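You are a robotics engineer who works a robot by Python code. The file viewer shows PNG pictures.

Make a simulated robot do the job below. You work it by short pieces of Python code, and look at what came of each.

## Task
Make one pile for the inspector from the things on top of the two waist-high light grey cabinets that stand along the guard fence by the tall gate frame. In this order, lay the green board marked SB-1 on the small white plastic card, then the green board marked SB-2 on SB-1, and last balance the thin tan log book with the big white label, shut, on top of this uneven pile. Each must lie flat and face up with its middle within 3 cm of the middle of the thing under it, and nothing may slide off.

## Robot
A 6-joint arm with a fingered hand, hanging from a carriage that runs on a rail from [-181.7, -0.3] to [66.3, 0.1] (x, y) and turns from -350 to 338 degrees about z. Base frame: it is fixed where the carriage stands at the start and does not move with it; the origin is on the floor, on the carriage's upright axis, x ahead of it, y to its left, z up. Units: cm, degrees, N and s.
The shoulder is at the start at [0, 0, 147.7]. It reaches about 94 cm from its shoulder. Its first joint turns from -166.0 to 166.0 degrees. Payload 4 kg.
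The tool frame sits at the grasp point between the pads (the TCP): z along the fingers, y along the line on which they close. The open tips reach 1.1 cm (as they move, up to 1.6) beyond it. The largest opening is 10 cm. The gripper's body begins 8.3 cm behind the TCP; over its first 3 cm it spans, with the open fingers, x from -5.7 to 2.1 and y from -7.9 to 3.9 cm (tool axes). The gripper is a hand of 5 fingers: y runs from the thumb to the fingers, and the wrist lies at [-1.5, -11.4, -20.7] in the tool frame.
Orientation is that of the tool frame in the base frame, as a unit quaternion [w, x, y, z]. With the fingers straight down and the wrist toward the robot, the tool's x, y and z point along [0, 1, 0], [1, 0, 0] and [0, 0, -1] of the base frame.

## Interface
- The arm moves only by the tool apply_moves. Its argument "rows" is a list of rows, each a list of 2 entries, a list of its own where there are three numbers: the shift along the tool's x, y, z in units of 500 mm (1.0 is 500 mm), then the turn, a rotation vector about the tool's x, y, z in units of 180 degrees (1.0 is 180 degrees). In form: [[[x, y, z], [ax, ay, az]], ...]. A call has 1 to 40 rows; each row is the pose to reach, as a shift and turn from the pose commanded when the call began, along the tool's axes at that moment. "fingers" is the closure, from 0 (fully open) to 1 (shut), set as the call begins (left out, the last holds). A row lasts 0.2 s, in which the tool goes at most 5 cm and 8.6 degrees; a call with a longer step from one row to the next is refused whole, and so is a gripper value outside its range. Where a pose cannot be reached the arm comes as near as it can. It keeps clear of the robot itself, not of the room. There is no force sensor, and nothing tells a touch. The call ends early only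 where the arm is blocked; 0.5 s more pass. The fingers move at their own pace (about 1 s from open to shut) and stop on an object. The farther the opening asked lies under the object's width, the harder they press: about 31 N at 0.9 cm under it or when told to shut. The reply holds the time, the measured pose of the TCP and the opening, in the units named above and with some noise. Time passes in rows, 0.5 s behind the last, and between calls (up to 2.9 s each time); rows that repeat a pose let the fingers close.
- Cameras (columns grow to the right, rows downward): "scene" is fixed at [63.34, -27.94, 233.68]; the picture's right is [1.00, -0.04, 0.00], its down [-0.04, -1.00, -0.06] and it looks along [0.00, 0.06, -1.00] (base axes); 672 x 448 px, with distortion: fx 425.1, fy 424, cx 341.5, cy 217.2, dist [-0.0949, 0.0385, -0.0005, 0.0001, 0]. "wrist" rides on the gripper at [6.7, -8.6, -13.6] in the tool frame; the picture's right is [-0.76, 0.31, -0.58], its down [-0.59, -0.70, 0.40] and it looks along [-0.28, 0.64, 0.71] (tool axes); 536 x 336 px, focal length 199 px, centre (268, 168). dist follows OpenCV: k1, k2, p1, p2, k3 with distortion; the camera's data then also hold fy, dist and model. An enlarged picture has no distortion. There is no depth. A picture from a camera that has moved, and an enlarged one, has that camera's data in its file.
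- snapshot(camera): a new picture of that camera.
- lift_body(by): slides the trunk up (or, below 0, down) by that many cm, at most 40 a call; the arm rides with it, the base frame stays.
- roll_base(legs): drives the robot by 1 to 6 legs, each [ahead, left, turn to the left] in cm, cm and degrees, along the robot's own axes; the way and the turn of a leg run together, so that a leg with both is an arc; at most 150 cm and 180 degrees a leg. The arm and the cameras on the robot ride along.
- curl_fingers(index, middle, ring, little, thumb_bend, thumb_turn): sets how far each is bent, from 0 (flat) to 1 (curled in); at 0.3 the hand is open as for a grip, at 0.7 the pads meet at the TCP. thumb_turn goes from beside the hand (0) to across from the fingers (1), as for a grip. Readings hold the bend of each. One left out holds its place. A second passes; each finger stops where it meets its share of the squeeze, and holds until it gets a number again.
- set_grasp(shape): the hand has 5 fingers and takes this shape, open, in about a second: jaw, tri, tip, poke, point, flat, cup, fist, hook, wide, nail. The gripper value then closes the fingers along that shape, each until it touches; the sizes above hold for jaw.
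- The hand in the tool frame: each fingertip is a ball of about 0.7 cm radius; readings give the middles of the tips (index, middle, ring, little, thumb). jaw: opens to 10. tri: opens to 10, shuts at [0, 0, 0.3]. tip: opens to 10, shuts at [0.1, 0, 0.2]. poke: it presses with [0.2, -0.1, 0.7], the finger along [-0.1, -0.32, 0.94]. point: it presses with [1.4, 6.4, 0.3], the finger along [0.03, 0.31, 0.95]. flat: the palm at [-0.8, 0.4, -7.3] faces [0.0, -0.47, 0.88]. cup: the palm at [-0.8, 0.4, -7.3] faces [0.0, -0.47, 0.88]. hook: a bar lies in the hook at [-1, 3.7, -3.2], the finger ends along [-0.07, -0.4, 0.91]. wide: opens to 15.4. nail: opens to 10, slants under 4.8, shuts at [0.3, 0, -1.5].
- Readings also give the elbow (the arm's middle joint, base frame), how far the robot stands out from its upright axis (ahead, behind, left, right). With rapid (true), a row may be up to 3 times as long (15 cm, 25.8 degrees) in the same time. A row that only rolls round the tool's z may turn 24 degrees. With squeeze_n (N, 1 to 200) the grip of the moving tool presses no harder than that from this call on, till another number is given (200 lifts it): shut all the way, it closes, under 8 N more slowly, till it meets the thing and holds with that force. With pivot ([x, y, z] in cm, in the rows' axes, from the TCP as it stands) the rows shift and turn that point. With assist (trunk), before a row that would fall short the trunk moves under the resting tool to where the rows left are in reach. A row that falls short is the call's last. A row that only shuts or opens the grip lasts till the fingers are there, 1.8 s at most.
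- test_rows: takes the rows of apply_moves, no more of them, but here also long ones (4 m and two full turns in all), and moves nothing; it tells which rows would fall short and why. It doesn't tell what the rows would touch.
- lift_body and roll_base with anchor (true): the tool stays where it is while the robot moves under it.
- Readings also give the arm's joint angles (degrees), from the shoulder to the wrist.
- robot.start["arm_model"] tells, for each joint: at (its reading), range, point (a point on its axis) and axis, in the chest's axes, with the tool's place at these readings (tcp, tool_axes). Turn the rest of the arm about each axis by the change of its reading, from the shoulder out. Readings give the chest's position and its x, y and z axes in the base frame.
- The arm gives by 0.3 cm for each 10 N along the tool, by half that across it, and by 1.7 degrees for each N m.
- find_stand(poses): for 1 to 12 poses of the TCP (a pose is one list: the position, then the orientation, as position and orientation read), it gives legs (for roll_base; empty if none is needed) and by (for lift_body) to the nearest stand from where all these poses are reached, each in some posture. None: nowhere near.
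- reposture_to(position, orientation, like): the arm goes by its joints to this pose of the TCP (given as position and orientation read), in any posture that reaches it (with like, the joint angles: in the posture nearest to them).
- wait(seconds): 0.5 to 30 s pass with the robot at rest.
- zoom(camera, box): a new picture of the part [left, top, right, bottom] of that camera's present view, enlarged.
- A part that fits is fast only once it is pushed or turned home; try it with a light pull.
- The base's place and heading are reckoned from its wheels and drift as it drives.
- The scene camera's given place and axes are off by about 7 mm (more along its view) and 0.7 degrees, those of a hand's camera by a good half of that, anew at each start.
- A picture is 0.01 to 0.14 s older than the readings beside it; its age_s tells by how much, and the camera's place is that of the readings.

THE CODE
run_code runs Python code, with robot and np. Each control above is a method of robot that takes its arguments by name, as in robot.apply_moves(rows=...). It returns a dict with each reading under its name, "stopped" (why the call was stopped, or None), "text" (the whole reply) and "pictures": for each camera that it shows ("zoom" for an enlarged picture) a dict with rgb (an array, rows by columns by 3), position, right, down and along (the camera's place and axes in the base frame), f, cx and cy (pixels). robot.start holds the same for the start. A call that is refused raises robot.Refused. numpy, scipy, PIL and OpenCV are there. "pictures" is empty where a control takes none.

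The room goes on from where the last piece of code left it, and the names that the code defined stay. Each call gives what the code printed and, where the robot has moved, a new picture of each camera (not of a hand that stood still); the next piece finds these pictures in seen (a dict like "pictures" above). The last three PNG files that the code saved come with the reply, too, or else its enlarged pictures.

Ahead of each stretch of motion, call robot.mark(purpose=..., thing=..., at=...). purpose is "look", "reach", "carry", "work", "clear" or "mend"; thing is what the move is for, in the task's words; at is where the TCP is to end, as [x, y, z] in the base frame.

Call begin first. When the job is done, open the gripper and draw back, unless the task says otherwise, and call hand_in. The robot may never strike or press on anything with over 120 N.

Request:
begin()

```text
The code runs in /workdir/runs/start0.
t: 0.0
position: [46.29, 12.15, 119.52]
orientation: [0.0, 0.707, 0.707, 0.001]
gripper_width: 10.01
shape: jaw
bend: [0.3, 0.3, 0.3, 0.3, 0.3, 0.98]
fingertips: [[0.66, 5.5, -0.01], [-1.08, 5.67, 0.38], [-2.76, 5.8, 0.01], [-4.32, 5.26, -2.14], [-0.01, -5.84, 0.31]]
joint angles: [-13.0, 20.7, 0.0, 128.5, -19.3, -114.2, 28.2]
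elbow: [16.53, 3.41, 114.86]
trunk travel left (down, up): [-43.0, 17.0]
robot x, y, heading: [0.05, -0.29, -0.2]
stands out: [53.4, 9.4, 20.7, 11.6]
chest position: [-0.11, 0.12, 147.77]
chest axes: [[1.0, 0.0, 0.0], [0.0, 1.0, 0.0], [0.0, 0.0, 1.0]]
at 0 s; pictures: scene, wrist
```

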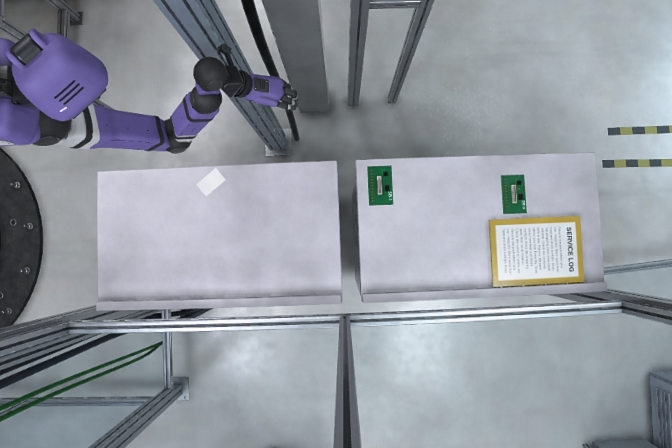

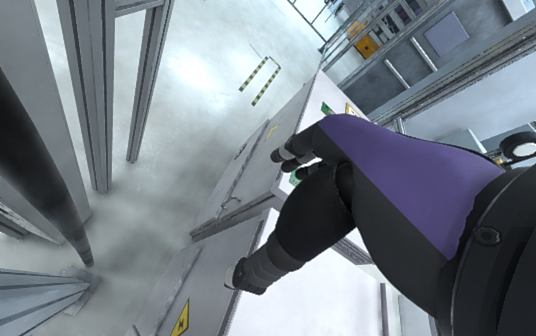

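```python
import json
print({k:(v if k!='pictures' else None) for k,v in robot.start.items()})
for k,p in robot.start['pictures'].items():
    print(k,{a:(b if a!='rgb' else b.shape) for a,b in p.items()})
from PIL import Image
z1=robot.zoom(camera='scene',box=[350,150,425,220])
z2=robot.zoom(camera='scene',box=[475,155,615,300])
z3=robot.zoom(camera='scene',box=[175,150,250,215])
for z in (z1,z2,z3):
    print({a:(b if a!='rgb' else b.shape) for a,b in z['pictures']['zoom'].items()})
```

```text
{'stopped': None, 'text': 't: 0.0\nposition: [46.29, 12.15, 119.52]\norientation: [0.0, 0.707, 0.707, 0.001]\ngripper_width: 10.01\nshape: jaw\nbend: [0.3, 0.3, 0.3, 0.3, 0.3, 0.98]\nfingertips: [[0.66, 5.5, -0.01], [-1.08, 5.67, 0.38], [-2.76, 5.8, 0.01], [-4.32, 5.26, -2.14], [-0.01, -5.84, 0.31]]\njoint angles: [-13.0, 20.7, 0.0, 128.5, -19.3, -114.2, 28.2]\nelbow: [16.53, 3.41, 114.86]\ntrunk travel left (down, up): [-43.0, 17.0]\nrobot x, y, heading: [0.05, -0.29, -0.2]\nstands out: [53.4, 9.4, 20.7, 11.6]\nchest position: [-0.11, 0.12, 147.77]\nchest axes: [[1.0, 0.0, 0.0], [0.0, 1.0, 0.0], [0.0, 0.0, 1.0]]', 't': 0.0, 'position': [46.29, 12.15, 119.52], 'orientation': [0.0, 0.707, 0.707, 0.001], 'gripper_width': 10.01, 'shape': 'jaw', 'bend': [0.3, 0.3, 0.3, 0.3, 0.3, 0.98], 'fingertips': [[0.66, 5.5, -0.01], [-1.08, 5.67, 0.38], [-2.76, 5.8, 0.01], [-4.32, 5.26, -2.14], [-0.01, -5.84, 0.31]], 'joint angles': [-13.0, 20.7, 0.0, 128.5, -19.3, -114.2, 28.2], 'elbow': [16.53, 3.41, 114.86], 'trunk travel left (down, up)': [-43.0, 17.0], 'robot x, y, heading': [0.05, -0.29, -0.2], 'stands out': [53.4, 9.4, 20.7, 11.6], 'chest position': [-0.11, 0.12, 147.77], 'chest axes': [[1.0, 0.0, 0.0], [0.0, 1.0, 0.0], [0.0, 0.0, 1.0]], 'pictures': None, 'arm_model': {'at': [-13.02, 20.73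, 0.0, 128.52, -19.31, -114.18, 28.18], 'range': [[-164.0, 164.0], [-66.0, 124.0], [0.0, 0.0], [2.0, 147.0], [-84.0, 84.0], [-115.0, 115.0], [-172.0, 172.0]], 'point': [[0.0, 0.0, 10.28], [0.0, 0.0, 0.0], [3.84, 0.89, -10.41], [16.21, 3.75, -33.39], [31.79, 7.35, -13.84], [34.88, 10.72, -7.51], [39.1, 10.72, -13.1]], 'axis': [[0.0, 0.0, -1.0], [0.2253, -0.9743, 0.0], [0.0, 0.0, 0.0], [0.2253, -0.9743, 0.0], [0.8373, 0.1936, -0.5113], [0.3773, -0.8814, 0.2842], [0.6018, 0.0001, -0.7987]], 'slides': [False, False, False, False, False, False, False], 'tcp': [46.31, 12.22, -28.2], 'tool_axes': [[-0.0001, 1.0, 0.0], [1.0, 0.0001, 0.0], [0.0, 0.0, -1.0]]}}
scene {'position': array([ 63.34, -27.94, 233.68]), 'right': array([ 0.9992, -0.0395,  0.    ]), 'down': array([-0.0394, -0.9975, -0.0585]), 'along': array([ 0.0023,  0.0585, -0.9983]), 'f': 425.1, 'cx': 341.5, 'cy': 217.2, 'fy': 424.0, 'dist': array([-0.0949,  0.0385, -0.0005,  0.0001,  0.    ]), 'model': 'radial', 'age_s': 0.075, 'rgb': (448, 672, 3)}
wrist {'position': array([ 37.86,  18.73, 133.06]), 'right': array([ 0.3071, -0.7571,  0.5765]), 'down': array([-0.7031, -0.5889, -0.3987]), 'along': array([ 0.6414, -0.2829, -0.7131]), 'f': 199.4, 'cx': 268.0, 'cy': 168.0, 'age_s': 0.072, 'rgb': (336, 536, 3)}
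{'position': array([ 63.34, -27.94, 233.68]), 'right': array([ 0.9992, -0.0395,  0.    ]), 'down': array([-0.0394, -0.9975, -0.0585]), 'along': array([ 0.0023,  0.0585, -0.9983]), 'f': 2699.9, 'cx': 42.2, 'cy': 429.9, 'age_s': 0.075, 'rgb': (448, 672, 3)}
{'position': array([ 63.34, -27.94, 233.68]), 'right': array([ 0.9992, -0.0395,  0.    ]), 'down': array([-0.0394, -0.9975, -0.0585]), 'along': array([ 0.0023,  0.0585, -0.9983]), 'f': 1262.1, 'cx': -285.6, 'cy': 191.7, 'age_s': 0.075, 'rgb': (448, 672, 3)}
{'position': array([ 63.34, -27.94, 233.68]), 'right': array([ 0.9992, -0.0395,  0.    ]), 'down': array([-0.0394, -0.9975, -0.0585]), 'along': array([ 0.0023,  0.0585, -0.9983]), 'f': 2876.8, 'cx': 1219.3, 'cy': 462.9, 'age_s': 0.075, 'rgb': (448, 672, 3)}
at 0 s; pictures: 002_zoom.png, 003_zoom.png, 004_zoom.png
```

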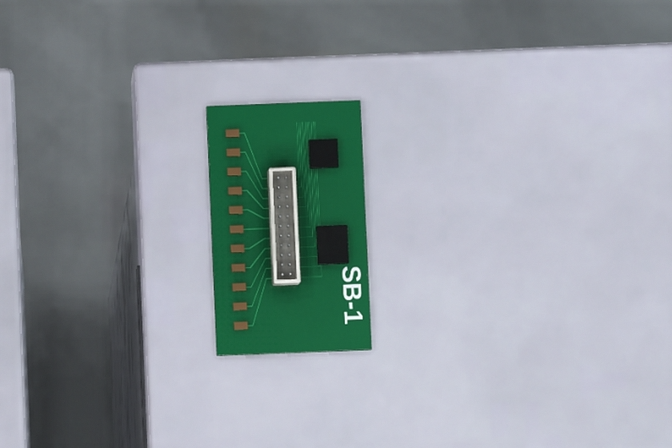

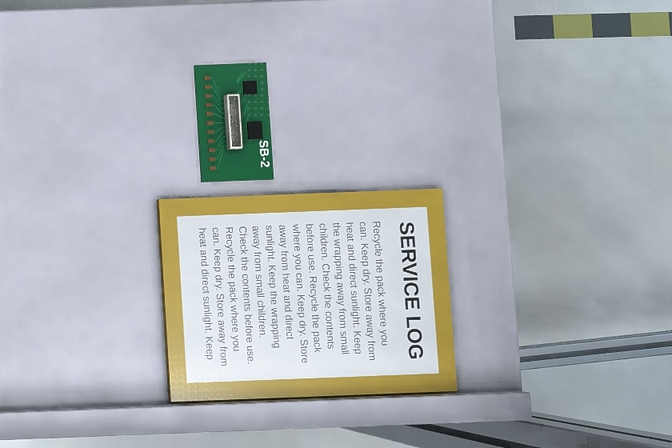

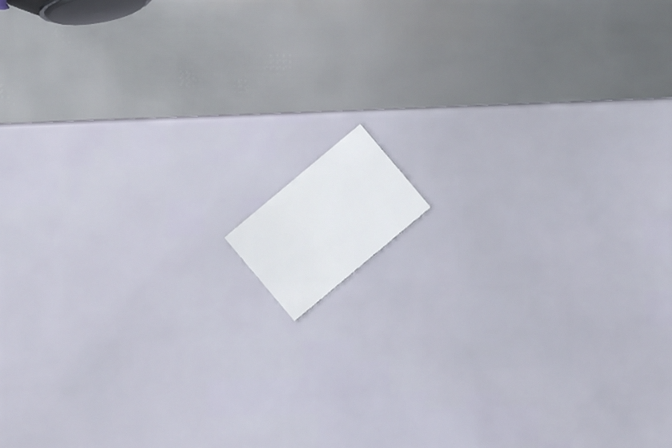

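```python
Z={}
Z['sb1']=z1['pictures']['zoom'];Z['book']=z2['pictures']['zoom'];Z['card']=z3['pictures']['zoom']
Z['sb2']=robot.zoom(camera='scene',box=[480,165,550,225])['pictures']['zoom']
Z['w1']=robot.zoom(camera='wrist',box=[270,50,400,200])['pictures']['zoom']
Z['bk']=robot.zoom(camera='scene',box=[480,205,620,305])['pictures']['zoom']
```

```text
at 0 s; pictures: 005_zoom.png, 006_zoom.png, 007_zoom.png
```

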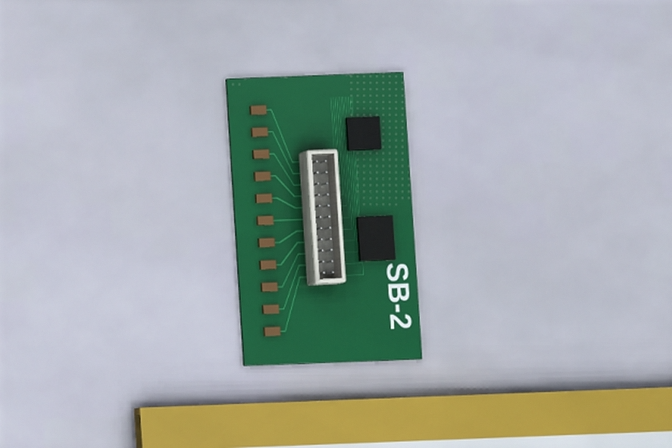

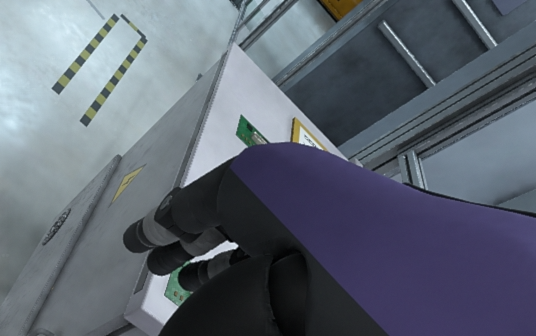

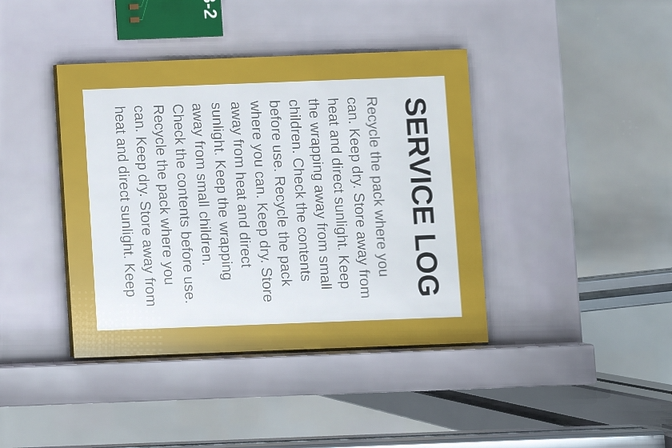

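```python
S0=robot.start['pictures']['scene'];W0=robot.start['pictures']['wrist']
Image.fromarray(S0['rgb']).resize((1680,1120),Image.LANCZOS).save('s0.png')
Image.fromarray(W0['rgb']).resize((1608,1008),Image.LANCZOS).save('w0.png')
```

```text
at 0 s; pictures: s0.png, w0.png
```

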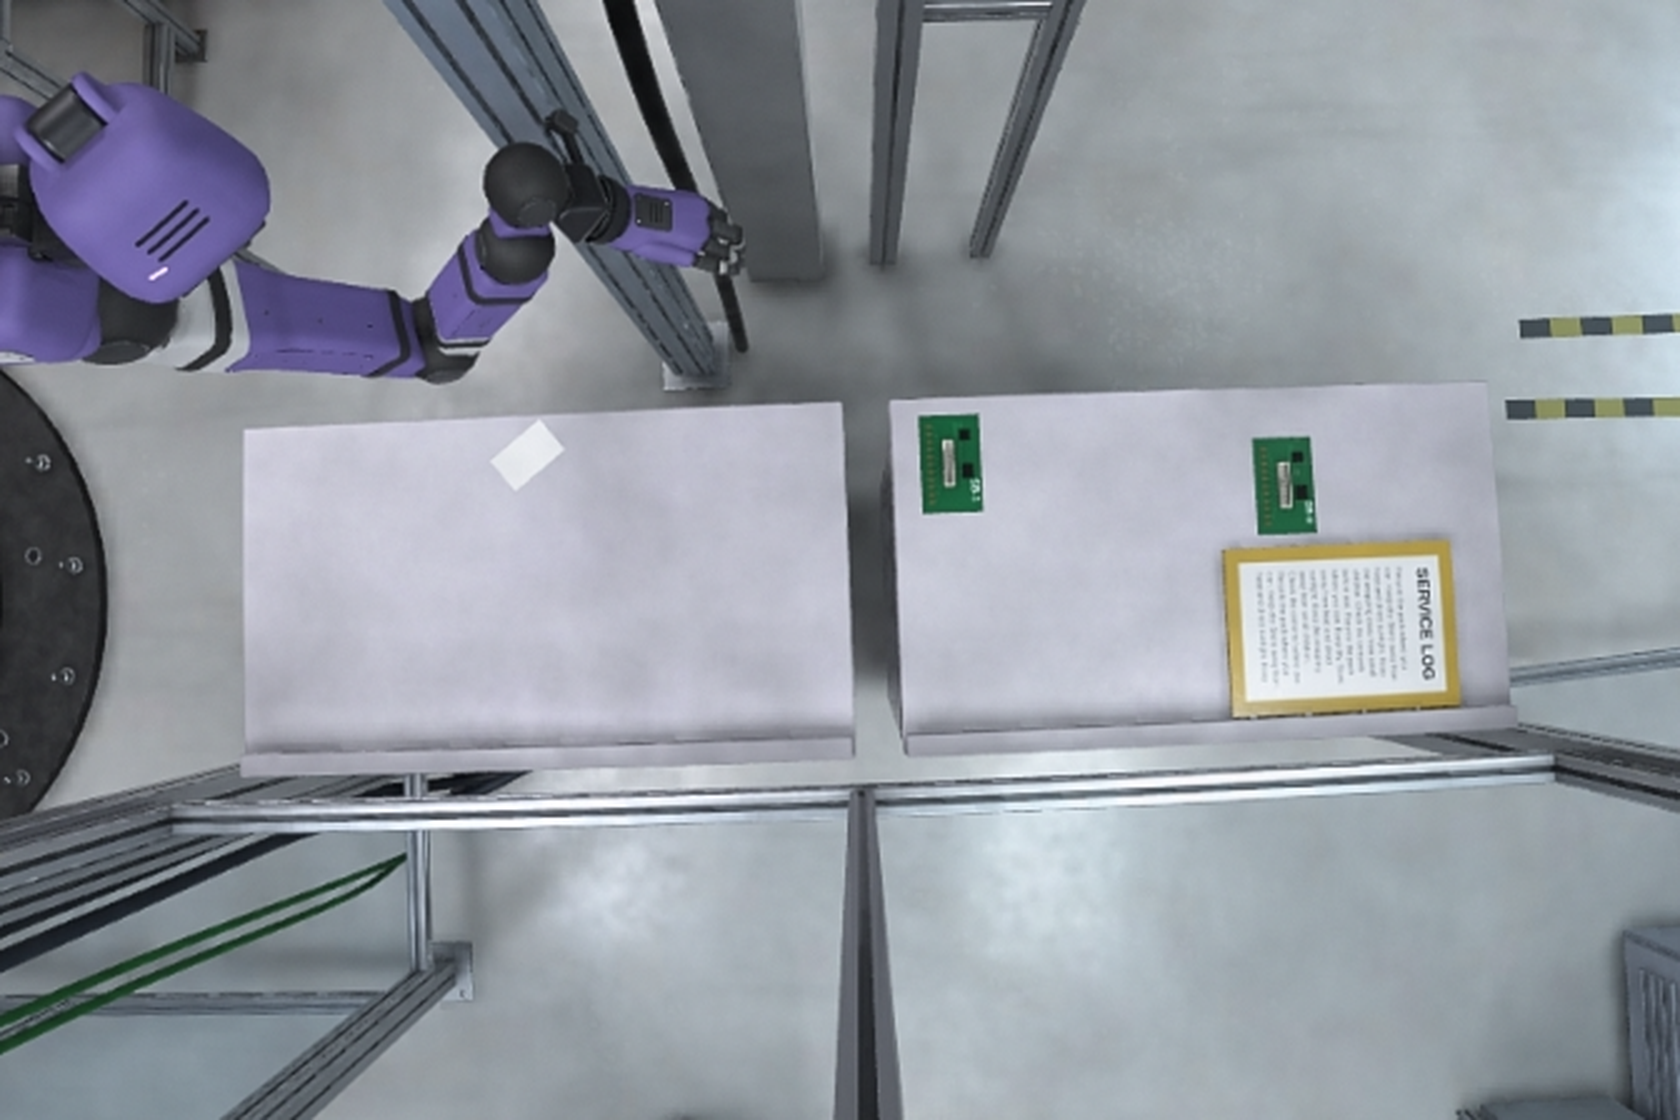

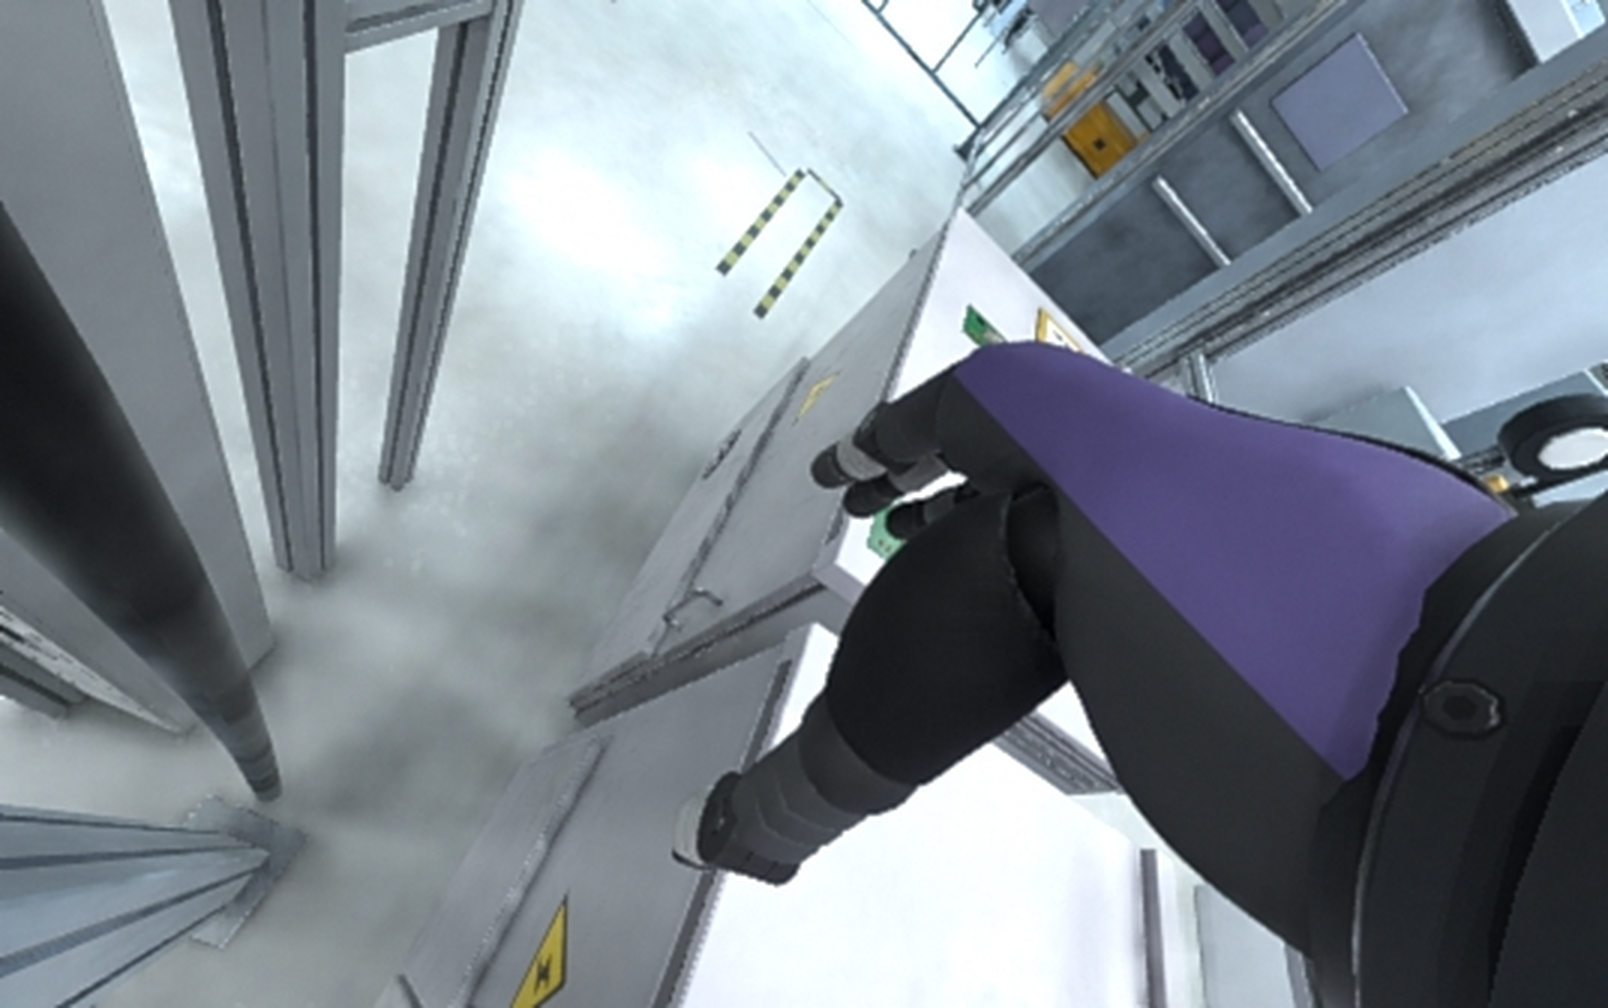

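```python
import cv2
from scipy.spatial.transform import Rotation as Rot
def ray(p,u,v):
    f=p['f'];fy=p.get('fy',f)
    if 'dist' in p and p['dist'] is not None:
        K=np.array([[f,0,p['cx']],[0,fy,p['cy']],[0,0,1.]])
        x,y=cv2.undistortPoints(np.array([[[u,v]]],float),K,np.array(p['dist'],float))[0,0]
    else: x,y=(u-p['cx'])/f,(v-p['cy'])/fy
    d=np.array(p['right'])*x+np.array(p['down'])*y+np.array(p['along'])
    return np.array(p['position'],float),d/np.linalg.norm(d)
def onz(p,u,v,z):
    o,d=ray(p,u,v);return o+d*(z-o[2])/d[2]
def proj(p,P):
    P=np.atleast_2d(P)-np.array(p['position'])
    c=np.stack([P@np.array(p['right']),P@np.array(p['down']),P@np.array(p['along'])],1)
    f=p['f'];fy=p.get('fy',f)
    K=np.array([[f,0,p['cx']],[0,fy,p['cy']],[0,0,1.]])
    d=np.array(p['dist'],float) if 'dist' in p else np.zeros(5)
    return cv2.projectPoints(c,np.zeros(3),np.zeros(3),K,d)[0][:,0]
def tri(*obs):
    A=np.zeros((3,3));b=np.zeros(3);rs=[ray(*o) for o in obs]
    for o,d in rs:
        M=np.eye(3)-np.outer(d,d);A+=M;b+=M@o
    P=np.linalg.solve(A,b)
    return P.round(2),[round(float(np.linalg.norm(np.cross(P-o,d))),2) for o,d in rs]
np.set_printoptions(precision=2,suppress=True,linewidth=160)
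print('c1 FR',tri((S0,841/2.5,403/2.5),(W0,815/3,622/3)))
print('c2 FL',tri((S0,891/2.5,402/2.5),(W0,832/3,565/3)))
print('c2 FR',tri((S0,1486/2.5,381/2.5),(W0,960/3,207/3)))
print('c2 FR',tri((S0,1486/2.5,381/2.5),(Z['w1'],233,42)))
print('sb2 ',tri((Z['sb2'],403,72),(Z['w1'],241,114)))
print('sb2 ',tri((Z['sb2'],226,78),(Z['w1'],236,134)))
print('book ',tri((Z['bk'],468,49),(Z['w1'],295,118)))
print('post floor',tri((S0,742/2.5,350/2.5),(W0,268/3,797/3)))
print('post floor',tri((S0,981/2.5,258/2.5),(W0,397/3,488/3)))
for z in (90,92,95):
    print('z',z)
    for nm,pts in dict(card=[(226,238),(361,124),(430,207),(295,321)],sb1=[(206,106),(360,100),(371,349),(217,355)],sb2=[(226,78),(403,72),(422,359),(244,365)],bk=[(57,65),(468,49),(488,342),(75,358)]).items():
        P=np.array([onz(Z[nm],*q,z) for q in pts])
        print(nm,P[:,:2].tolist().__repr__()[:0],P.mean(0),[round(float(np.linalg.norm(P[i]-P[(i+1)%4])),2) for i in range(4)]);print(P[:,:2].ravel())
```

```text
c1 FR (array([62.64, -1.29, 95.09]), [0.09, 0.09])
c2 FL (array([69.2 , -1.35, 94.26]), [0.2, 0.2])
c2 FR (array([150.84,  -1.06,  94.58]), [0.05, 0.05])
c2 FR (array([151.07,  -0.89,  94.32]), [0.07, 0.07])
sb2  (array([125.28,  -7.9 ,  94.93]), [0.02, 0.02])
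sb2  (array([117.22,  -7.88,  95.06]), [0.02, 0.02])
book  (array([143.52, -22.69,  95.46]), [0.08, 0.08])
post floor (array([40.4 , 28.84,  3.32]), [0.66, 0.66])
post floor (array([95.88, 50.97, -7.11]), [0.5, 0.5])
z 90
card  [19.38 -5.65 90.  ] [8.84, 5.5, 8.82, 5.49]
[ 14.23  -6.23  21.14  -0.72  24.52  -5.07  17.61 -10.56]
sb1  [77.28 -9.18 90.  ] [8.28, 13.42, 8.23, 13.42]
[ 73.15  -2.46  81.42  -2.47  81.39 -15.89  73.15 -15.89]
sb2  [123.34 -13.88  90.  ] [8.29, 13.46, 8.29, 13.46]
[119.2   -7.12 127.48  -7.17 127.49 -20.63 119.2  -20.58]
bk  [130.49 -33.87  90.  ] [32.44, 22.93, 32.29, 22.91]
[114.29 -22.4  146.73 -22.42 146.61 -45.35 114.32 -45.31]
z 92
card  [19.99 -5.96 92.  ] [8.71, 5.43, 8.7, 5.41]
[ 14.92  -6.54  21.73  -1.1   25.06  -5.39  18.25 -10.8 ]
sb1  [77.08 -9.44 92.  ] [8.16, 13.24, 8.12, 13.24]
[ 73.01  -2.82  81.17  -2.82  81.13 -16.06  73.02 -16.05]
sb2  [122.51 -14.07  92.  ] [8.17, 13.28, 8.17, 13.27]
[118.42  -7.41 126.59  -7.46 126.6  -20.73 118.43 -20.69]
bk  [129.56 -33.79  92.  ] [31.99, 22.61, 31.84, 22.59]
[113.59 -22.48 145.57 -22.49 145.46 -45.1  113.61 -45.07]
z 95
card  [20.91 -6.42 95.  ] [8.53, 5.31, 8.51, 5.3]
[ 15.94  -6.99  22.61  -1.67  25.87  -5.87  19.2  -11.17]
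sb1  [76.79 -9.83 95.  ] [7.99, 12.96, 7.94, 12.96]
[ 72.8   -3.35  80.79  -3.35  80.76 -16.31  72.81 -16.31]
sb2  [121.26 -14.37  95.  ] [8.0, 12.99, 8.0, 12.99]
[117.25  -7.85 125.25  -7.89 125.26 -20.88 117.26 -20.84]
bk  [128.15 -33.66  95.  ] [31.31, 22.13, 31.17, 22.11]
[112.52 -22.59 143.83 -22.61 143.72 -44.74 112.55 -44.71]
at 0 s; pictures: none, as the robot has not moved
```

```python
Z['post']=robot.zoom(camera='scene',box=[200,60,350,165])['pictures']['zoom']
Z['post2']=robot.zoom(camera='scene',box=[130,0,450,170])['pictures']['zoom']
Z['wpost']=robot.zoom(camera='wrist',box=[0,150,200,336])['pictures']['zoom']
```

```text
at 0 s; pictures: 008_zoom.png, 009_zoom.png, 010_zoom.png
```

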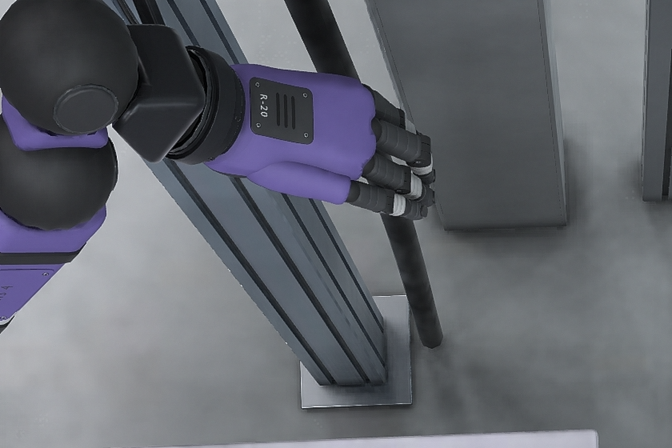

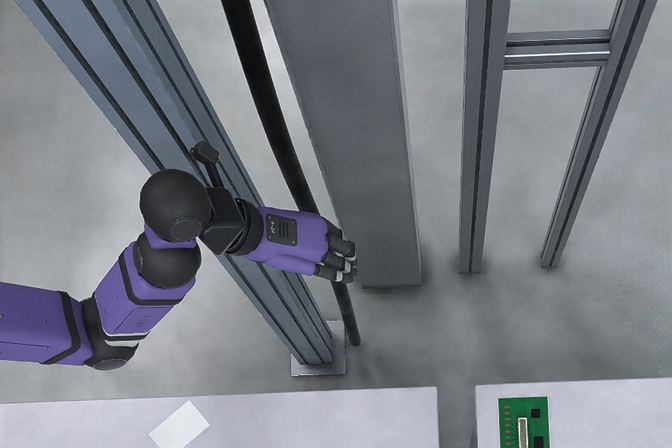

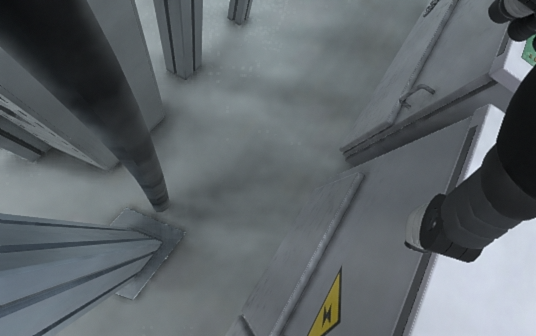

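```python
p=Z['post']
print('plate',[onz(p,*q,0.8)[:2] for q in [(302,407),(412,404),(408,295)]])
print('postA',[onz(p,*q,0.8)[:2] for q in [(320,385),(387,383),(384,318)]])
print('cable',onz(p,431,343,1)[:2])
print('grey',[onz(p,*q,0)[:2] for q in [(444,229),(567,225)]])
p=Z['post2']
print('p3',[onz(p,*q,0)[:2] for q in [(460,273),(481,273),(541,267),(557,267)]])
# check verticality: project vertical lines
im=p['rgb'].copy()
for xy in [onz(Z['post'],320,385,.8),onz(Z['post'],387,383,.8),onz(Z['post'],384,318,.8),onz(Z['post'],431,343,1),onz(Z['post'],444,229,0),onz(Z['post'],567,225,0)]:
    for z in range(0,180,10):
        q=proj(p,[xy[0],xy[1],z])[0]
        cv2.circle(im,(int(q[0]),int(q[1])),2,(255,0,0) if z%50 else (255,255,0),-1)
Image.fromarray(im).resize((1344,896)).save('a.png')
im=cv2.resize(W0['rgb'],None,fx=2,fy=2)
for xy in [onz(Z['post'],320,385,.8),onz(Z['post'],387,383,.8),onz(Z['post'],384,318,.8),onz(Z['post'],431,343,1),onz(Z['post'],444,229,0),onz(Z['post'],567,225,0)]:
    for z in range(0,130,10):
        q=proj(W0,[xy[0],xy[1],z])[0]*2
        cv2.circle(im,(int(q[0]),int(q[1])),2,(255,0,0) if z%50 else (255,255,0),-1)
Image.fromarray(im).save('b.png')
print('cab1',[onz(S0,u/2.5,v/2.5,94.7)[:2] for u,v in [(245,431),(841,403),(852,735),(244,752)]])
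print('cab2',[onz(S0,u/2.5,v/2.5,94.7)[:2] for u,v in [(891,402),(1486,381),(1510,703),(905,733)]])
Z['c1']=robot.zoom(camera='scene',box=[366,172,398,200])['pictures']['zoom']
Z['c2']=robot.zoom(camera='scene',box=[498,178,530,208])['pictures']['zoom']
Image.fromarray(np.hstack([Z['c1']['rgb'],Z['c2']['rgb']])).save('c.png')
```

```text
plate [array([23.07, 21.9 ]), array([37.84, 21.73]), array([37.79, 36.59])]
postA [array([25.57, 24.79]), array([34.58, 24.71]), array([34.46, 33.57])]
cable [40.69 29.87]
grey [array([42.87, 45.68]), array([59.55, 45.58])]
p3 [array([70.24, 48.77]), array([76.04, 48.54]), array([92.68, 49.57]), array([97.1, 49.4])]
cab1 [array([-18.34,  -1.29]), array([62.71, -1.15]), array([ 62.44, -44.85]), array([-18.9 , -44.64])]
cab2 [array([69.32, -1.28]), array([150.79,  -1.04]), array([150.9 , -44.88]), array([ 69.34, -44.86])]
at 0 s; pictures: a.png, b.png, c.png
```

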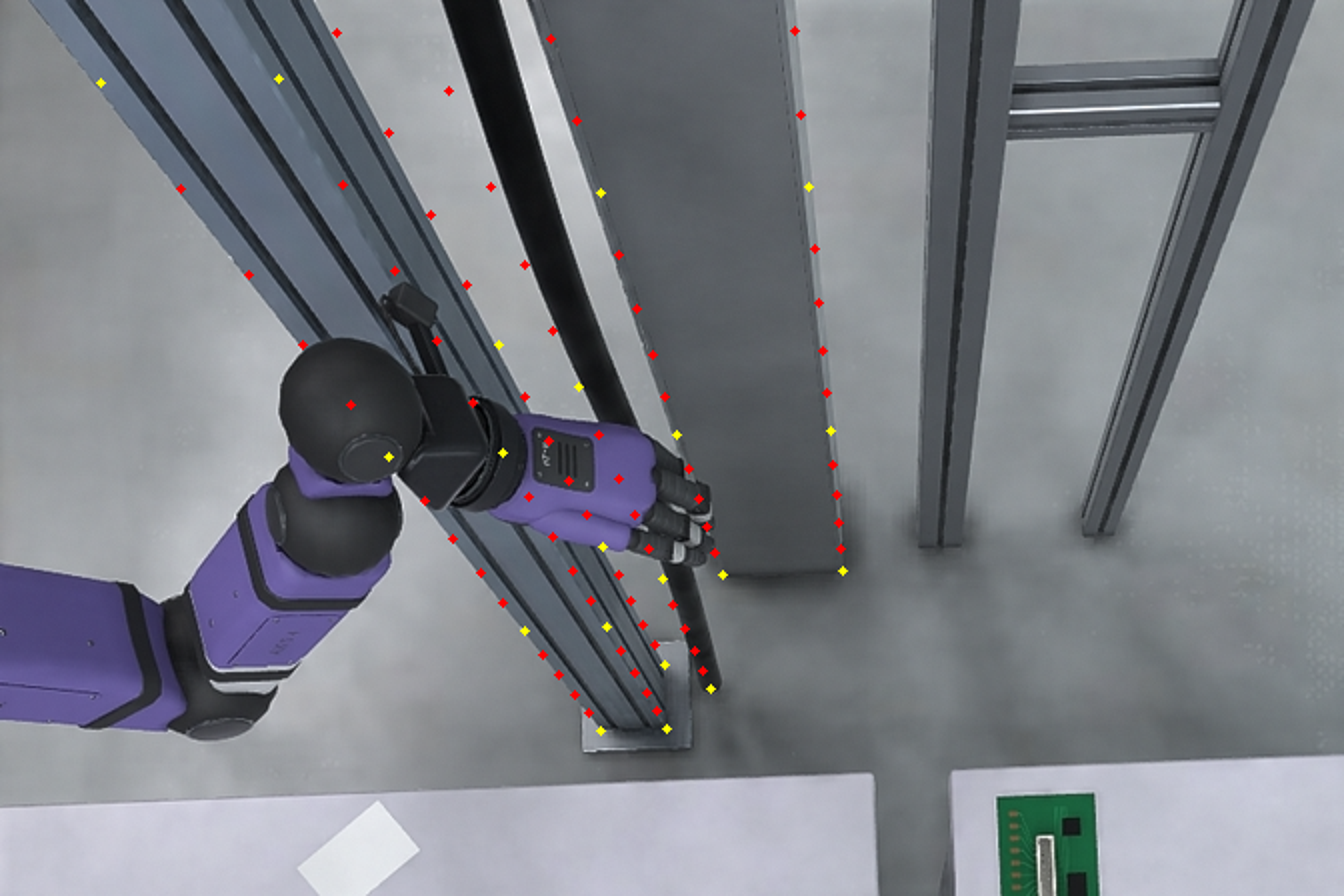

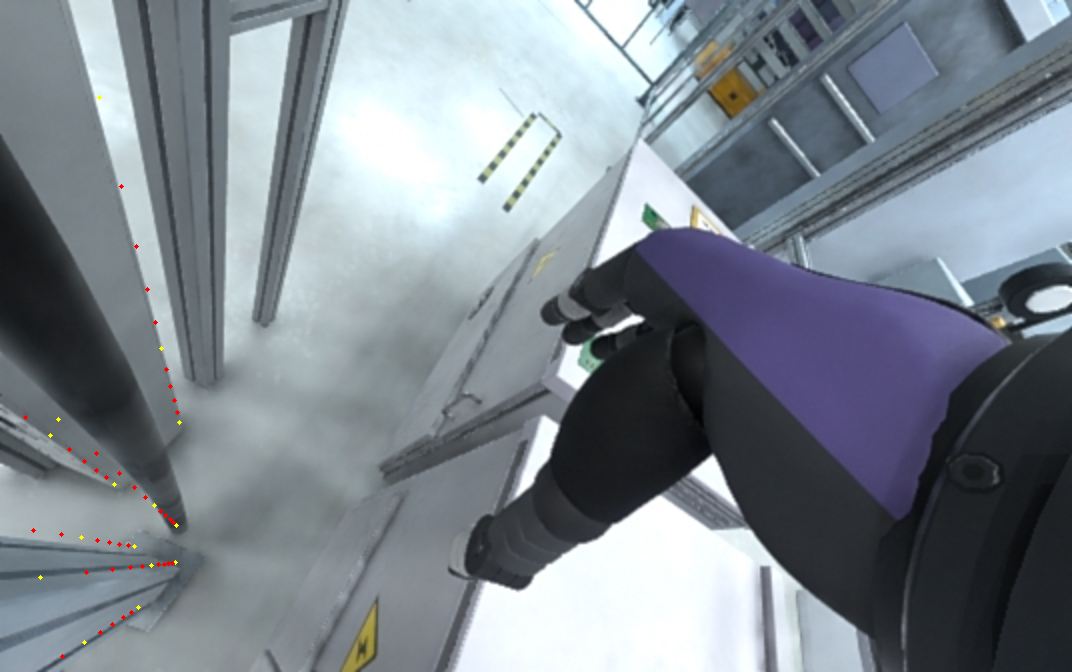

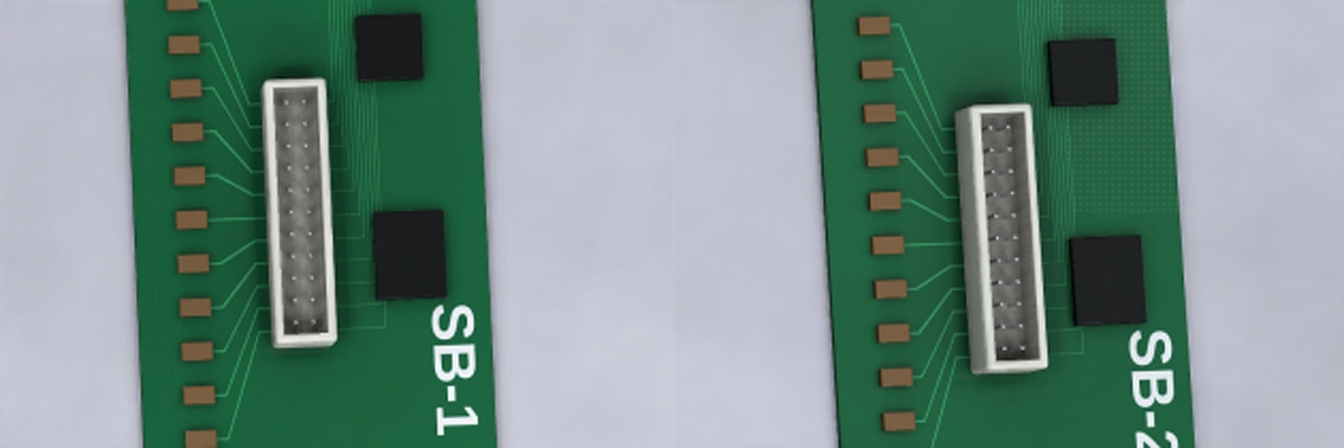

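```python
from scipy.optimize import least_squares
AM=robot.start['arm_model']
JI=[0,1,3,4,5,6]
Q0=np.array(AM['at'])[JI];RG=np.array(AM['range'])[JI];PT=np.array(AM['point'])[JI];AX=np.array(AM['axis'])[JI]
AX=AX/np.linalg.norm(AX,axis=1)[:,None]
R0=np.array(AM['tool_axes']).T;T0=np.array(AM['tcp'])
def fk(q,full=False):
    R=np.eye(3);t=np.zeros(3);pts=[]
    for i in range(6):
        pts.append(R@PT[i]+t)
        Ri=Rot.from_rotvec(AX[i]*np.radians(q[i]-Q0[i])).as_matrix()
        t=R@(PT[i]-Ri@PT[i])+t;R=R@Ri
    if full: return R@T0+t,R@R0,np.array(pts)
    return R@T0+t,R@R0
def ik(P,R,sh,q0=None,n=1):
    best=[]
    rng=np.random.default_rng(0)
    for k in range(n):
        s=np.array(q0 if (k==0 and q0 is not None) else (Q0 if k==0 else rng.uniform(RG[:,0],RG[:,1])),float)
        s=np.clip(s,RG[:,0]+.01,RG[:,1]-.01)
        def res(q):
            p,r=fk(q);return np.r_[p+sh-P,Rot.from_matrix(r@R.T).as_rotvec()*30]
        o=least_squares(res,s,bounds=(RG[:,0],RG[:,1]),xtol=1e-6,ftol=1e-6)
        e=np.linalg.norm(o.fun)
        if not any(np.abs(o.x-b[1]).max()<2 for b in best): best.append((e,o.x))
    best.sort(key=lambda b:b[0])
    return best
def Rdown(yaw):  # fingers down, tool y at heading yaw
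    c,s=np.cos(np.radians(yaw)),np.sin(np.radians(yaw))
    y=np.array([c,s,0]);z=np.array([0,0,-1.]);return np.stack([np.cross(y,z),y,z],1)
def Rup(head,pitch=0):  # palm up: tool z at heading, pitched down by pitch, thumb on top
    c,s=np.cos(np.radians(head)),np.sin(np.radians(head));a=np.radians(pitch)
    h=np.array([c,s,0]);dn=np.array([0,0,-1.])
    z=h*np.cos(a)+dn*np.sin(a);y=dn*np.cos(a)-h*np.sin(a);return np.stack([np.cross(y,z),y,z],1)
def show(nm,P,R,sh,n=8,q0=None):
    b=ik(np.array(P,float),R,np.array(sh,float),q0=q0,n=n)
    ok=[x for x in b if x[0]<0.05] or b[:1]
    for e,q in ok:
        pts=fk(q,True)[2]+np.array(sh)
        print(nm,sh,'err %.1f'%e,q.round(0),'elb',pts[2].round(0),'w5',pts[3].round(0),'w6',pts[4].round(0))
print(np.linalg.norm(PT[2]),np.linalg.norm(PT[3]-PT[2]),np.linalg.norm(PT[4]-PT[3]))
for sh in ([0,0,147.7],[0,0,138],[10,0,147.7]):
    show('sb1',[76.8,-9.8,96],Rdown(0),sh,3)
    for yaw in (0,30): show('card%d'%yaw,[21,-6,96],Rdown(yaw),sh,3)
show('sb2',[121.3,-14.4,96],Rdown(0),[60,0,147.7],3)
for head in (-45,-60,-75,-90):
    for dx,sz in ((-35,147.7),(-50,147.7),(-35,160),(-60,140)):
        show('book%d'%head,[18,1.5,97.5],Rup(head),[18+dx,0,sz],5)
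```

```text
37.30574620618116 25.256660507675992 7.808578615855771
sb1 [0, 0, 147.7] err 2.7 [ 10.  59.  12.  -7. -32.  -5.] elb [ 33.  -6. 132.] w5 [ 55. -10. 120.] w6 [ 62. -11. 117.]
card0 [0, 0, 147.7] err 1.5 [ 71. -33. 135. -84. -56.  17.] elb [ -6.  16. 114.] w5 [  3.  -8. 116.] w6 [ 10.  -6. 116.]
card30 [0, 0, 147.7] err 2.6 [  19.  -18.  133.   84. -115. -128.] elb [ -8.   3. 111.] w5 [ 15.  -5. 119.] w6 [ 13. -13. 119.]
sb1 [0, 0, 138] err 0.0 [ 11.  60.  26. -10. -49.  -1.] elb [ 33.  -6. 123.] w5 [ 58. -11. 117.] w6 [ 65. -11. 117.]
card0 [0, 0, 138] err 3.8 [ 11. -21. 147.  84. -99. -92.] elb [-10.   2. 102.] w5 [ 12.  -2. 114.] w6 [ 12. -10. 114.]
card30 [0, 0, 138] err 2.2 [  16.  -20.  147.   70. -115. -108.] elb [ -9.   3. 102.] w5 [ 13.  -4. 114.] w6 [ 13. -11. 116.]
sb1 [10, 0, 147.7] err 0.0 [ 14.  34.  59. -14. -56.   1.] elb [ 33.  -6. 119.] w5 [ 58. -11. 116.] w6 [ 65. -11. 117.]
card0 [10, 0, 147.7] err 1.8 [-44. -66. 139.  35. -41.  14.] elb [-13. -22. 129.] w5 [  3.  -7. 118.] w6 [ 11.  -6. 116.]
card30 [10, 0, 147.7] err 4.0 [  28.  -31.  141.   84. -115. -138.] elb [ -4.   8. 114.] w5 [ 18.  -4. 119.] w6 [ 15. -11. 119.]
sb2 [60, 0, 147.7] err 0.0 [ 21.  27.  71. -26. -60.   5.] elb [ 79.  -7. 116.] w5 [102. -17. 116.] w6 [110. -16. 117.]
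book-45 [-17, 0, 147.7] err 5.7 [ -49.   -8.   96.   84.  -36. -172.] elb [-18.  -1. 110.] w5 [ -2.  18. 106.] w6 [  5.  13. 106.]
book-45 [-32, 0, 147.7] err 2.0 [ -37.   16.   69.   78.  -34. -172.] elb [-21.   8. 113.] w5 [ -1.  23. 107.] w6 [  5.  18. 107.]
book-45 [-17, 0, 160] err 0.0 [ -55.    0.   66.   82.  -37. -150.] elb [-15.   3. 123.] w5 [ -3.  21. 109.] w6 [  4.  17. 109.]
book-45 [-17, 0, 160] err 0.0 [128. -61.  75. -53.  -3. 106.] elb [  2.  24. 139.] w5 [  0.  22. 114.] w6 [  4.  17. 109.]
book-45 [-42, 0, 140] err 3.7 [ -30.   36.   48.   74.  -33. -172.] elb [-20.  12. 112.] w5 [  1.  25. 106.] w6 [  7.  19. 106.]
book-60 [-17, 0, 147.7] err 7.4 [128. -66.  72. -59.  17. 105.] elb [  3.  25. 129.] w5 [  4.  26. 104.] w6 [  9.  22. 100.]
book-60 [-32, 0, 147.7] err 1.8 [ -35.   30.   47.   84.  -36. -162.] elb [-14.  12. 117.] w5 [  5.  26. 108.] w6 [ 10.  20. 107.]
book-60 [-17, 0, 160] err 0.0 [132. -62.  66. -51.  12. 105.] elb [  3.  23. 139.] w5 [  5.  24. 114.] w6 [  9.  20. 109.]
book-60 [-42, 0, 140] err 0.0 [ -30.   46.   35.   83.  -36. -168.] elb [-17.  15. 117.] w5 [  4.  26. 109.] w6 [  9.  20. 109.]
book-75 [-17, 0, 147.7] err 6.5 [134. -66.  56. -62.  34.  96.] elb [  6.  23. 129.] w5 [ 11.  29. 105.] w6 [ 16.  25. 102.]
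book-75 [-32, 0, 147.7] err 0.0 [ -34.   50.    7.   81.  -40. -137.] elb [ -7.  17. 127.] w5 [  9.  28. 110.] w6 [ 14.  22. 109.]
book-75 [-17, 0, 160] err 0.0 [136. -60.  53. -52.  28. 103.] elb [  5.  21. 138.] w5 [  9.  26. 114.] w6 [ 14.  22. 109.]
book-75 [-17, 0, 160] err 0.0 [ -47.   27.   23.   84.  -47. -126.] elb [ -3.  15. 129.] w5 [  8.  27. 109.] w6 [ 14.  22. 109.]
book-75 [-42, 0, 140] err 2.2 [151. -66.   9. -74.  36.  44.] elb [-14.  15. 121.] w5 [  7.  26. 111.] w6 [ 12.  21. 110.]
book-90 [-17, 0, 147.7] err 4.8 [140. -66.  45. -66.  47.  91.] elb [  8.  21. 129.] w5 [ 17.  29. 107.] w6 [ 23.  24. 104.]
book-90 [-32, 0, 147.7] err 2.3 [149. -66.  26. -70.  44.  69.] elb [ -4.  17. 129.] w5 [ 12.  27. 113.] w6 [ 17.  21. 111.]
book-90 [-17, 0, 160] err 0.3 [139. -50.  25. -62.  47.  91.] elb [  3.  17. 133.] w5 [ 14.  26. 112.] w6 [ 19.  22. 109.]
book-90 [-42, 0, 140] err 6.5 [153. -66.   7. -79.  43.  47.] elb [-13.  15. 121.] w5 [  8.  26. 112.] w6 [ 12.  19. 111.]
at 0 s; pictures: none, as the robot has not moved
```

```python
def margin(q): return float(np.min(np.minimum(q-RG[:,0],RG[:,1]-q)))
import time
t0=time.time()
for pitch in (-10,0,15):
  for head in (-30,-45,-60):
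    res=[]
    for fam,qs in (('A',[-35,30,45,75,-35,-150]),('B',[132,-55,60,-50,10,100])):
        best=None
        for dx in range(-65,-19,5):
            for sz in (135,140,145,150,155,160,164):
                sh=np.array([dx,0,sz],float)
                e,q=ik(np.array([0,1.,96]),Rup(head,pitch),sh,q0=qs)[0]
                if e<.05 and (best is None or margin(q)>best[0]): best=(margin(q),dx,sz,q.round(0))
        print(pitch,head,fam,best)
print(time.time()-t0)
```

```text
-10 -30 A (25.90718282544185, -50, 160, array([ -34.,   14.,   38.,   54.,   -7., -146.]))
-10 -30 B (27.151617444424367, -25, 164, array([ 91., -39.,  59., -53.,  15., 123.]))
-10 -45 A (15.502020868231327, -50, 155, array([ -37.,   23.,   34.,   68.,  -18., -145.]))
-10 -45 B (25.432384017880423, -25, 164, array([102., -41.,  51., -54.,  23., 116.]))
-10 -60 A (6.877828878499178, -55, 145, array([ -34.,   46.,    9.,   77.,  -24., -141.]))
-10 -60 B (25.81740336116451, -25, 164, array([111., -38.,  36., -58.,  36., 108.]))
0 -30 A (26.838705967762024, -40, 164, array([ -43.,   -1.,   58.,   56.,  -22., -145.]))
0 -30 B (19.204575346686447, -25, 164, array([ 99., -47.,  75., -48.,  -1., 124.]))
0 -45 A (25.058589759579498, -50, 160, array([ -34.,   23.,   31.,   59.,  -24., -141.]))
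0 -45 B (21.00262606028401, -45, 164, array([142., -45.,  30., -53.,   4.,  74.]))
0 -60 A (13.984686733065121, -50, 155, array([ -35.,   36.,   16.,   69.,  -31., -135.]))
0 -60 B (17.50452311653479, -35, 164, array([132., -48.,  43., -53.,  18.,  97.]))
15 -30 A (25.059808089451074, -30, 164, array([ -54.,  -17.,   83.,   59.,  -44., -146.]))
15 -30 B (11.82485478339894, -20, 164, array([ 97., -54.,  92., -36., -17., 131.]))
15 -45 A (27.881472516296782, -50, 164, array([ -28.,   21.,   40.,   47.,  -37., -144.]))
15 -45 B (8.010394944910658, -20, 164, array([108., -58.,  90., -34., -10., 130.]))
15 -60 A (27.237000664513758, -45, 164, array([ -33.,   23.,   34.,   57.,  -43., -133.]))
15 -60 B (7.051316802186506, -45, 164, array([150., -59.,  45., -39.,  11.,  82.]))
44.05196762084961
at 0 s; pictures: none, as the robot has not moved
```

```python
from scipy.spatial.transform import Slerp
LOG=[]
last=robot.start
def pose(r=None):
    r=r or last
    w,x,y,z=r['orientation'];return np.array(r['position'],float),Rot.from_quat([x,y,z,w]).as_matrix()
def rep(r):
    global last
    last=r;LOG.append(r)
    P,R=pose(r)
    print('t',r['t'],'P',P,'x',R[:,0].round(3).tolist(),'y',R[:,1].round(3).tolist(),'z',R[:,2].round(3).tolist(),'w',r['gripper_width'],'stopped',r['stopped'])
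    print('  q',r['joint angles'],'base',r['robot x, y, heading'],'chest',r['chest position'],'out',r['stands out'])
    print('  bend',r['bend'],'tips',r['fingertips'])
    return r
def path(P0,R0_,way,v=3.5,w=7.,blend=4.,ease=3,hold=0):
    """way: list of (P,R); corners are rounded; returns list of poses, one for each row"""
    Ps=[np.array(P0,float)]+[np.array(a,float) for a,b in way];Rs=[R0_]+[b for a,b in way]
    L=[max(np.linalg.norm(Ps[i+1]-Ps[i])/v,np.degrees(Rot.from_matrix(Rs[i].T@Rs[i+1]).magnitude())/w,1e-3) for i in range(len(way))]
    s=np.r_[0,np.cumsum(L)];sl=Slerp(s,Rot.from_matrix(Rs));Ps=np.array(Ps)
    lin=lambda u:np.array([np.interp(u,s,Ps[:,k]) for k in range(3)])
    def at(u):
        p=lin(u)
        for i in range(1,len(s)-1):
            h=min(blend/v,L[i-1]/2,L[i]/2)
            if abs(u-s[i])<h:
                k=(u-s[i]+h)/(2*h);p=(1-k)**2*lin(s[i]-h)+2*k*(1-k)*Ps[i]+k*k*lin(s[i]+h)
        return p,sl(min(u,s[-1])).as_matrix()
    n=max(1,int(np.ceil(s[-1])))
    while True:
        sp=np.array([min(1,(i+.7)/ease,(n-i-.3)/ease) for i in range(n)])
        if sp.sum()>=s[-1]: break
        n+=1
    us=np.cumsum(sp)/sp.sum()*s[-1]
    out=[at(u) for u in us]
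    return out+[out[-1]]*hold
def torows(P0,R0_,poses):
    return [[(R0_.T@(p-P0)/50).tolist(),(Rot.from_matrix(R0_.T@r).as_rotvec()/np.pi).tolist()] for p,r in poses]
def go(way,start=None,test=False,v=3.5,w=7.,blend=4.,ease=3,hold=0,**kw):
    P0,Rc=start or pose()
    ps=path(P0,Rc,way,v,w,blend,ease,hold);rows=torows(P0,Rc,ps)
    if test:
        r=robot.test_rows(rows=rows);print(len(rows),r['text']);return ps
    print('rows',len(rows))
    return rep(robot.apply_moves(rows=rows,**kw))
ZT=94.7
robot.mark(purpose='reach',thing='green board SB-1',at=[76.8,-8.8,96.0])
rep(robot.roll_base(legs=[[24,0,0]]))
rep(robot.set_grasp(shape='tri'))
go([([76.8,-8.8,102.5],Rdown(0))],test=True);
```

```text
t 1.9 P [ 70.81  12.07 119.48] x [0.003, 1.0, 0.0] y [1.0, -0.003, 0.0] z [0.0, 0.0, -1.0] w 10.01 stopped None
  q [-13.0, 20.7, 0.0, 128.5, -19.3, -114.2, 28.2] base [24.77, 0.34, -0.3] chest [24.38, -0.03, 147.72] out [53.4, 9.4, 20.7, 11.6]
  bend [0.3, 0.3, 0.3, 0.3, 0.3, 0.98] tips [[0.66, 5.5, -0.01], [-1.08, 5.67, 0.38], [-2.76, 5.8, 0.01], [-4.32, 5.26, -2.14], [-0.01, -5.84, 0.31]]
t 2.9 P [ 70.78  12.13 119.52] x [0.003, 1.0, 0.0] y [1.0, -0.003, 0.0] z [0.0, 0.0, -1.0] w 9.97 stopped None
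  q [-13.0, 20.7, 0.0, 128.5, -19.3, -114.2, 28.2] base [24.69, 0.24, 0.2] chest [24.41, -0.09, 147.86] out [53.4, 9.4, 20.7, 11.6]
  bend [0.31, 0.3, 0.89, 0.91, 0.29, 0.98] tips [[0.79, 5.47, -0.04], [-0.89, 5.74, 0.35], [-2.39, -1.35, -3.3], [-3.51, -1.31, -4.17], [-0.01, -5.84, 0.31]]
11 would fall short: row 9, 10, 11 (row 9: joint 4 at its end (1 is at the shoulder); short by 3.0 cm and 0.0 degrees; another posture of the arm reaches the last pose; with assist the robot looks for a place from which the rows are in reach)
fingertips at the last pose, as now bent (base frame): [[82.3, -8.0, 102.5], [82.5, -9.7, 102.1], [75.4, -11.2, 105.8], [75.4, -12.3, 106.6], [71.0, -8.8, 102.2]]
at 3 s; pictures: scene, wrist
```

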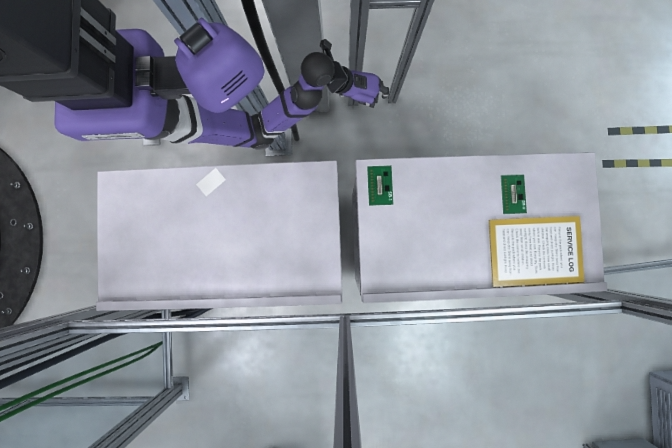

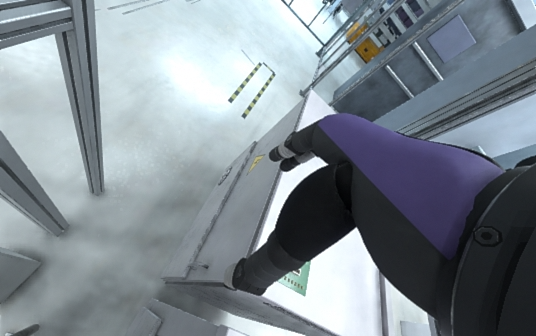

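```python
def curq(r=None): return np.array((r or last)['joint angles'])[JI]
def chest(r=None): return np.array((r or last)['chest position'])
def jpath(qs,sh,v=3.5,w=7.,ease=3,Pend=None,start=None):
    """poses along a smooth joint-space path through the postures qs"""
    from scipy.interpolate import PchipInterpolator,CubicSpline
    qs=np.array(qs,float);k=np.linspace(0,1,len(qs))
    f=CubicSpline(k,qs,bc_type='natural') if len(qs)>2 else (lambda u:qs[0]+np.multiply.outer(u,qs[1]-qs[0]))
    U=np.linspace(0,1,200);F=[fk(q) for q in f(U)]
    d=[max(np.linalg.norm(F[i+1][0]-F[i][0])/v,np.degrees(Rot.from_matrix(F[i][1].T@F[i+1][1]).magnitude())/w) for i in range(199)]
    s=np.r_[0,np.cumsum(d)];n=int(np.ceil(s[-1]))
    while True:
        sp=np.array([min(1,(i+.7)/ease,(n-i-.3)/ease) for i in range(n)])
        if sp.sum()>=s[-1]: break
        n+=1
    us=np.interp(np.cumsum(sp)/sp.sum()*s[-1],s,U)
    P0,Rc=start or pose();e0=P0-(F[0][0]+sh)
    out=[]
    for u in us:
        p,r=fk(f(u));out.append((p+sh+e0*(1-u),r))
    return out,f(us)
sh=chest()
e,qt=ik(np.array([76.8,-8.8,102.5]),Rdown(0),sh,q0=[14,34,59,-14,-56,1])[0]
print(e,qt)
ps,qq=jpath([curq(),qt],sh)
print(np.array([p for p,r in ps]));
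rows=torows(*pose(),ps)
print(robot.test_rows(rows=rows)['text'])
```

```text
1.600245549902502e-14 [ 23.4   17.03 100.11 -61.97 -74.29  41.99]
[[ 71.28  11.55 119.24]
 [ 72.44  10.13 118.51]
 [ 74.12   7.8  117.24]
 [ 75.71   5.15 115.64]
 [ 76.98   2.46 113.82]
 [ 77.85  -0.21 111.76]
 [ 78.29  -2.81 109.48]
 [ 78.21  -5.25 107.  ]
 [ 77.68  -7.25 104.64]
 [ 77.1   -8.37 103.13]
 [ 76.8   -8.8  102.5 ]]
every row is in reach
fingertips at the last pose, as now bent (base frame): [[82.3, -8.0, 102.5], [82.5, -9.7, 102.1], [75.4, -11.2, 105.8], [75.4, -12.3, 106.6], [71.0, -8.8, 102.2]]
at 3 s; pictures: scene, wrist
```

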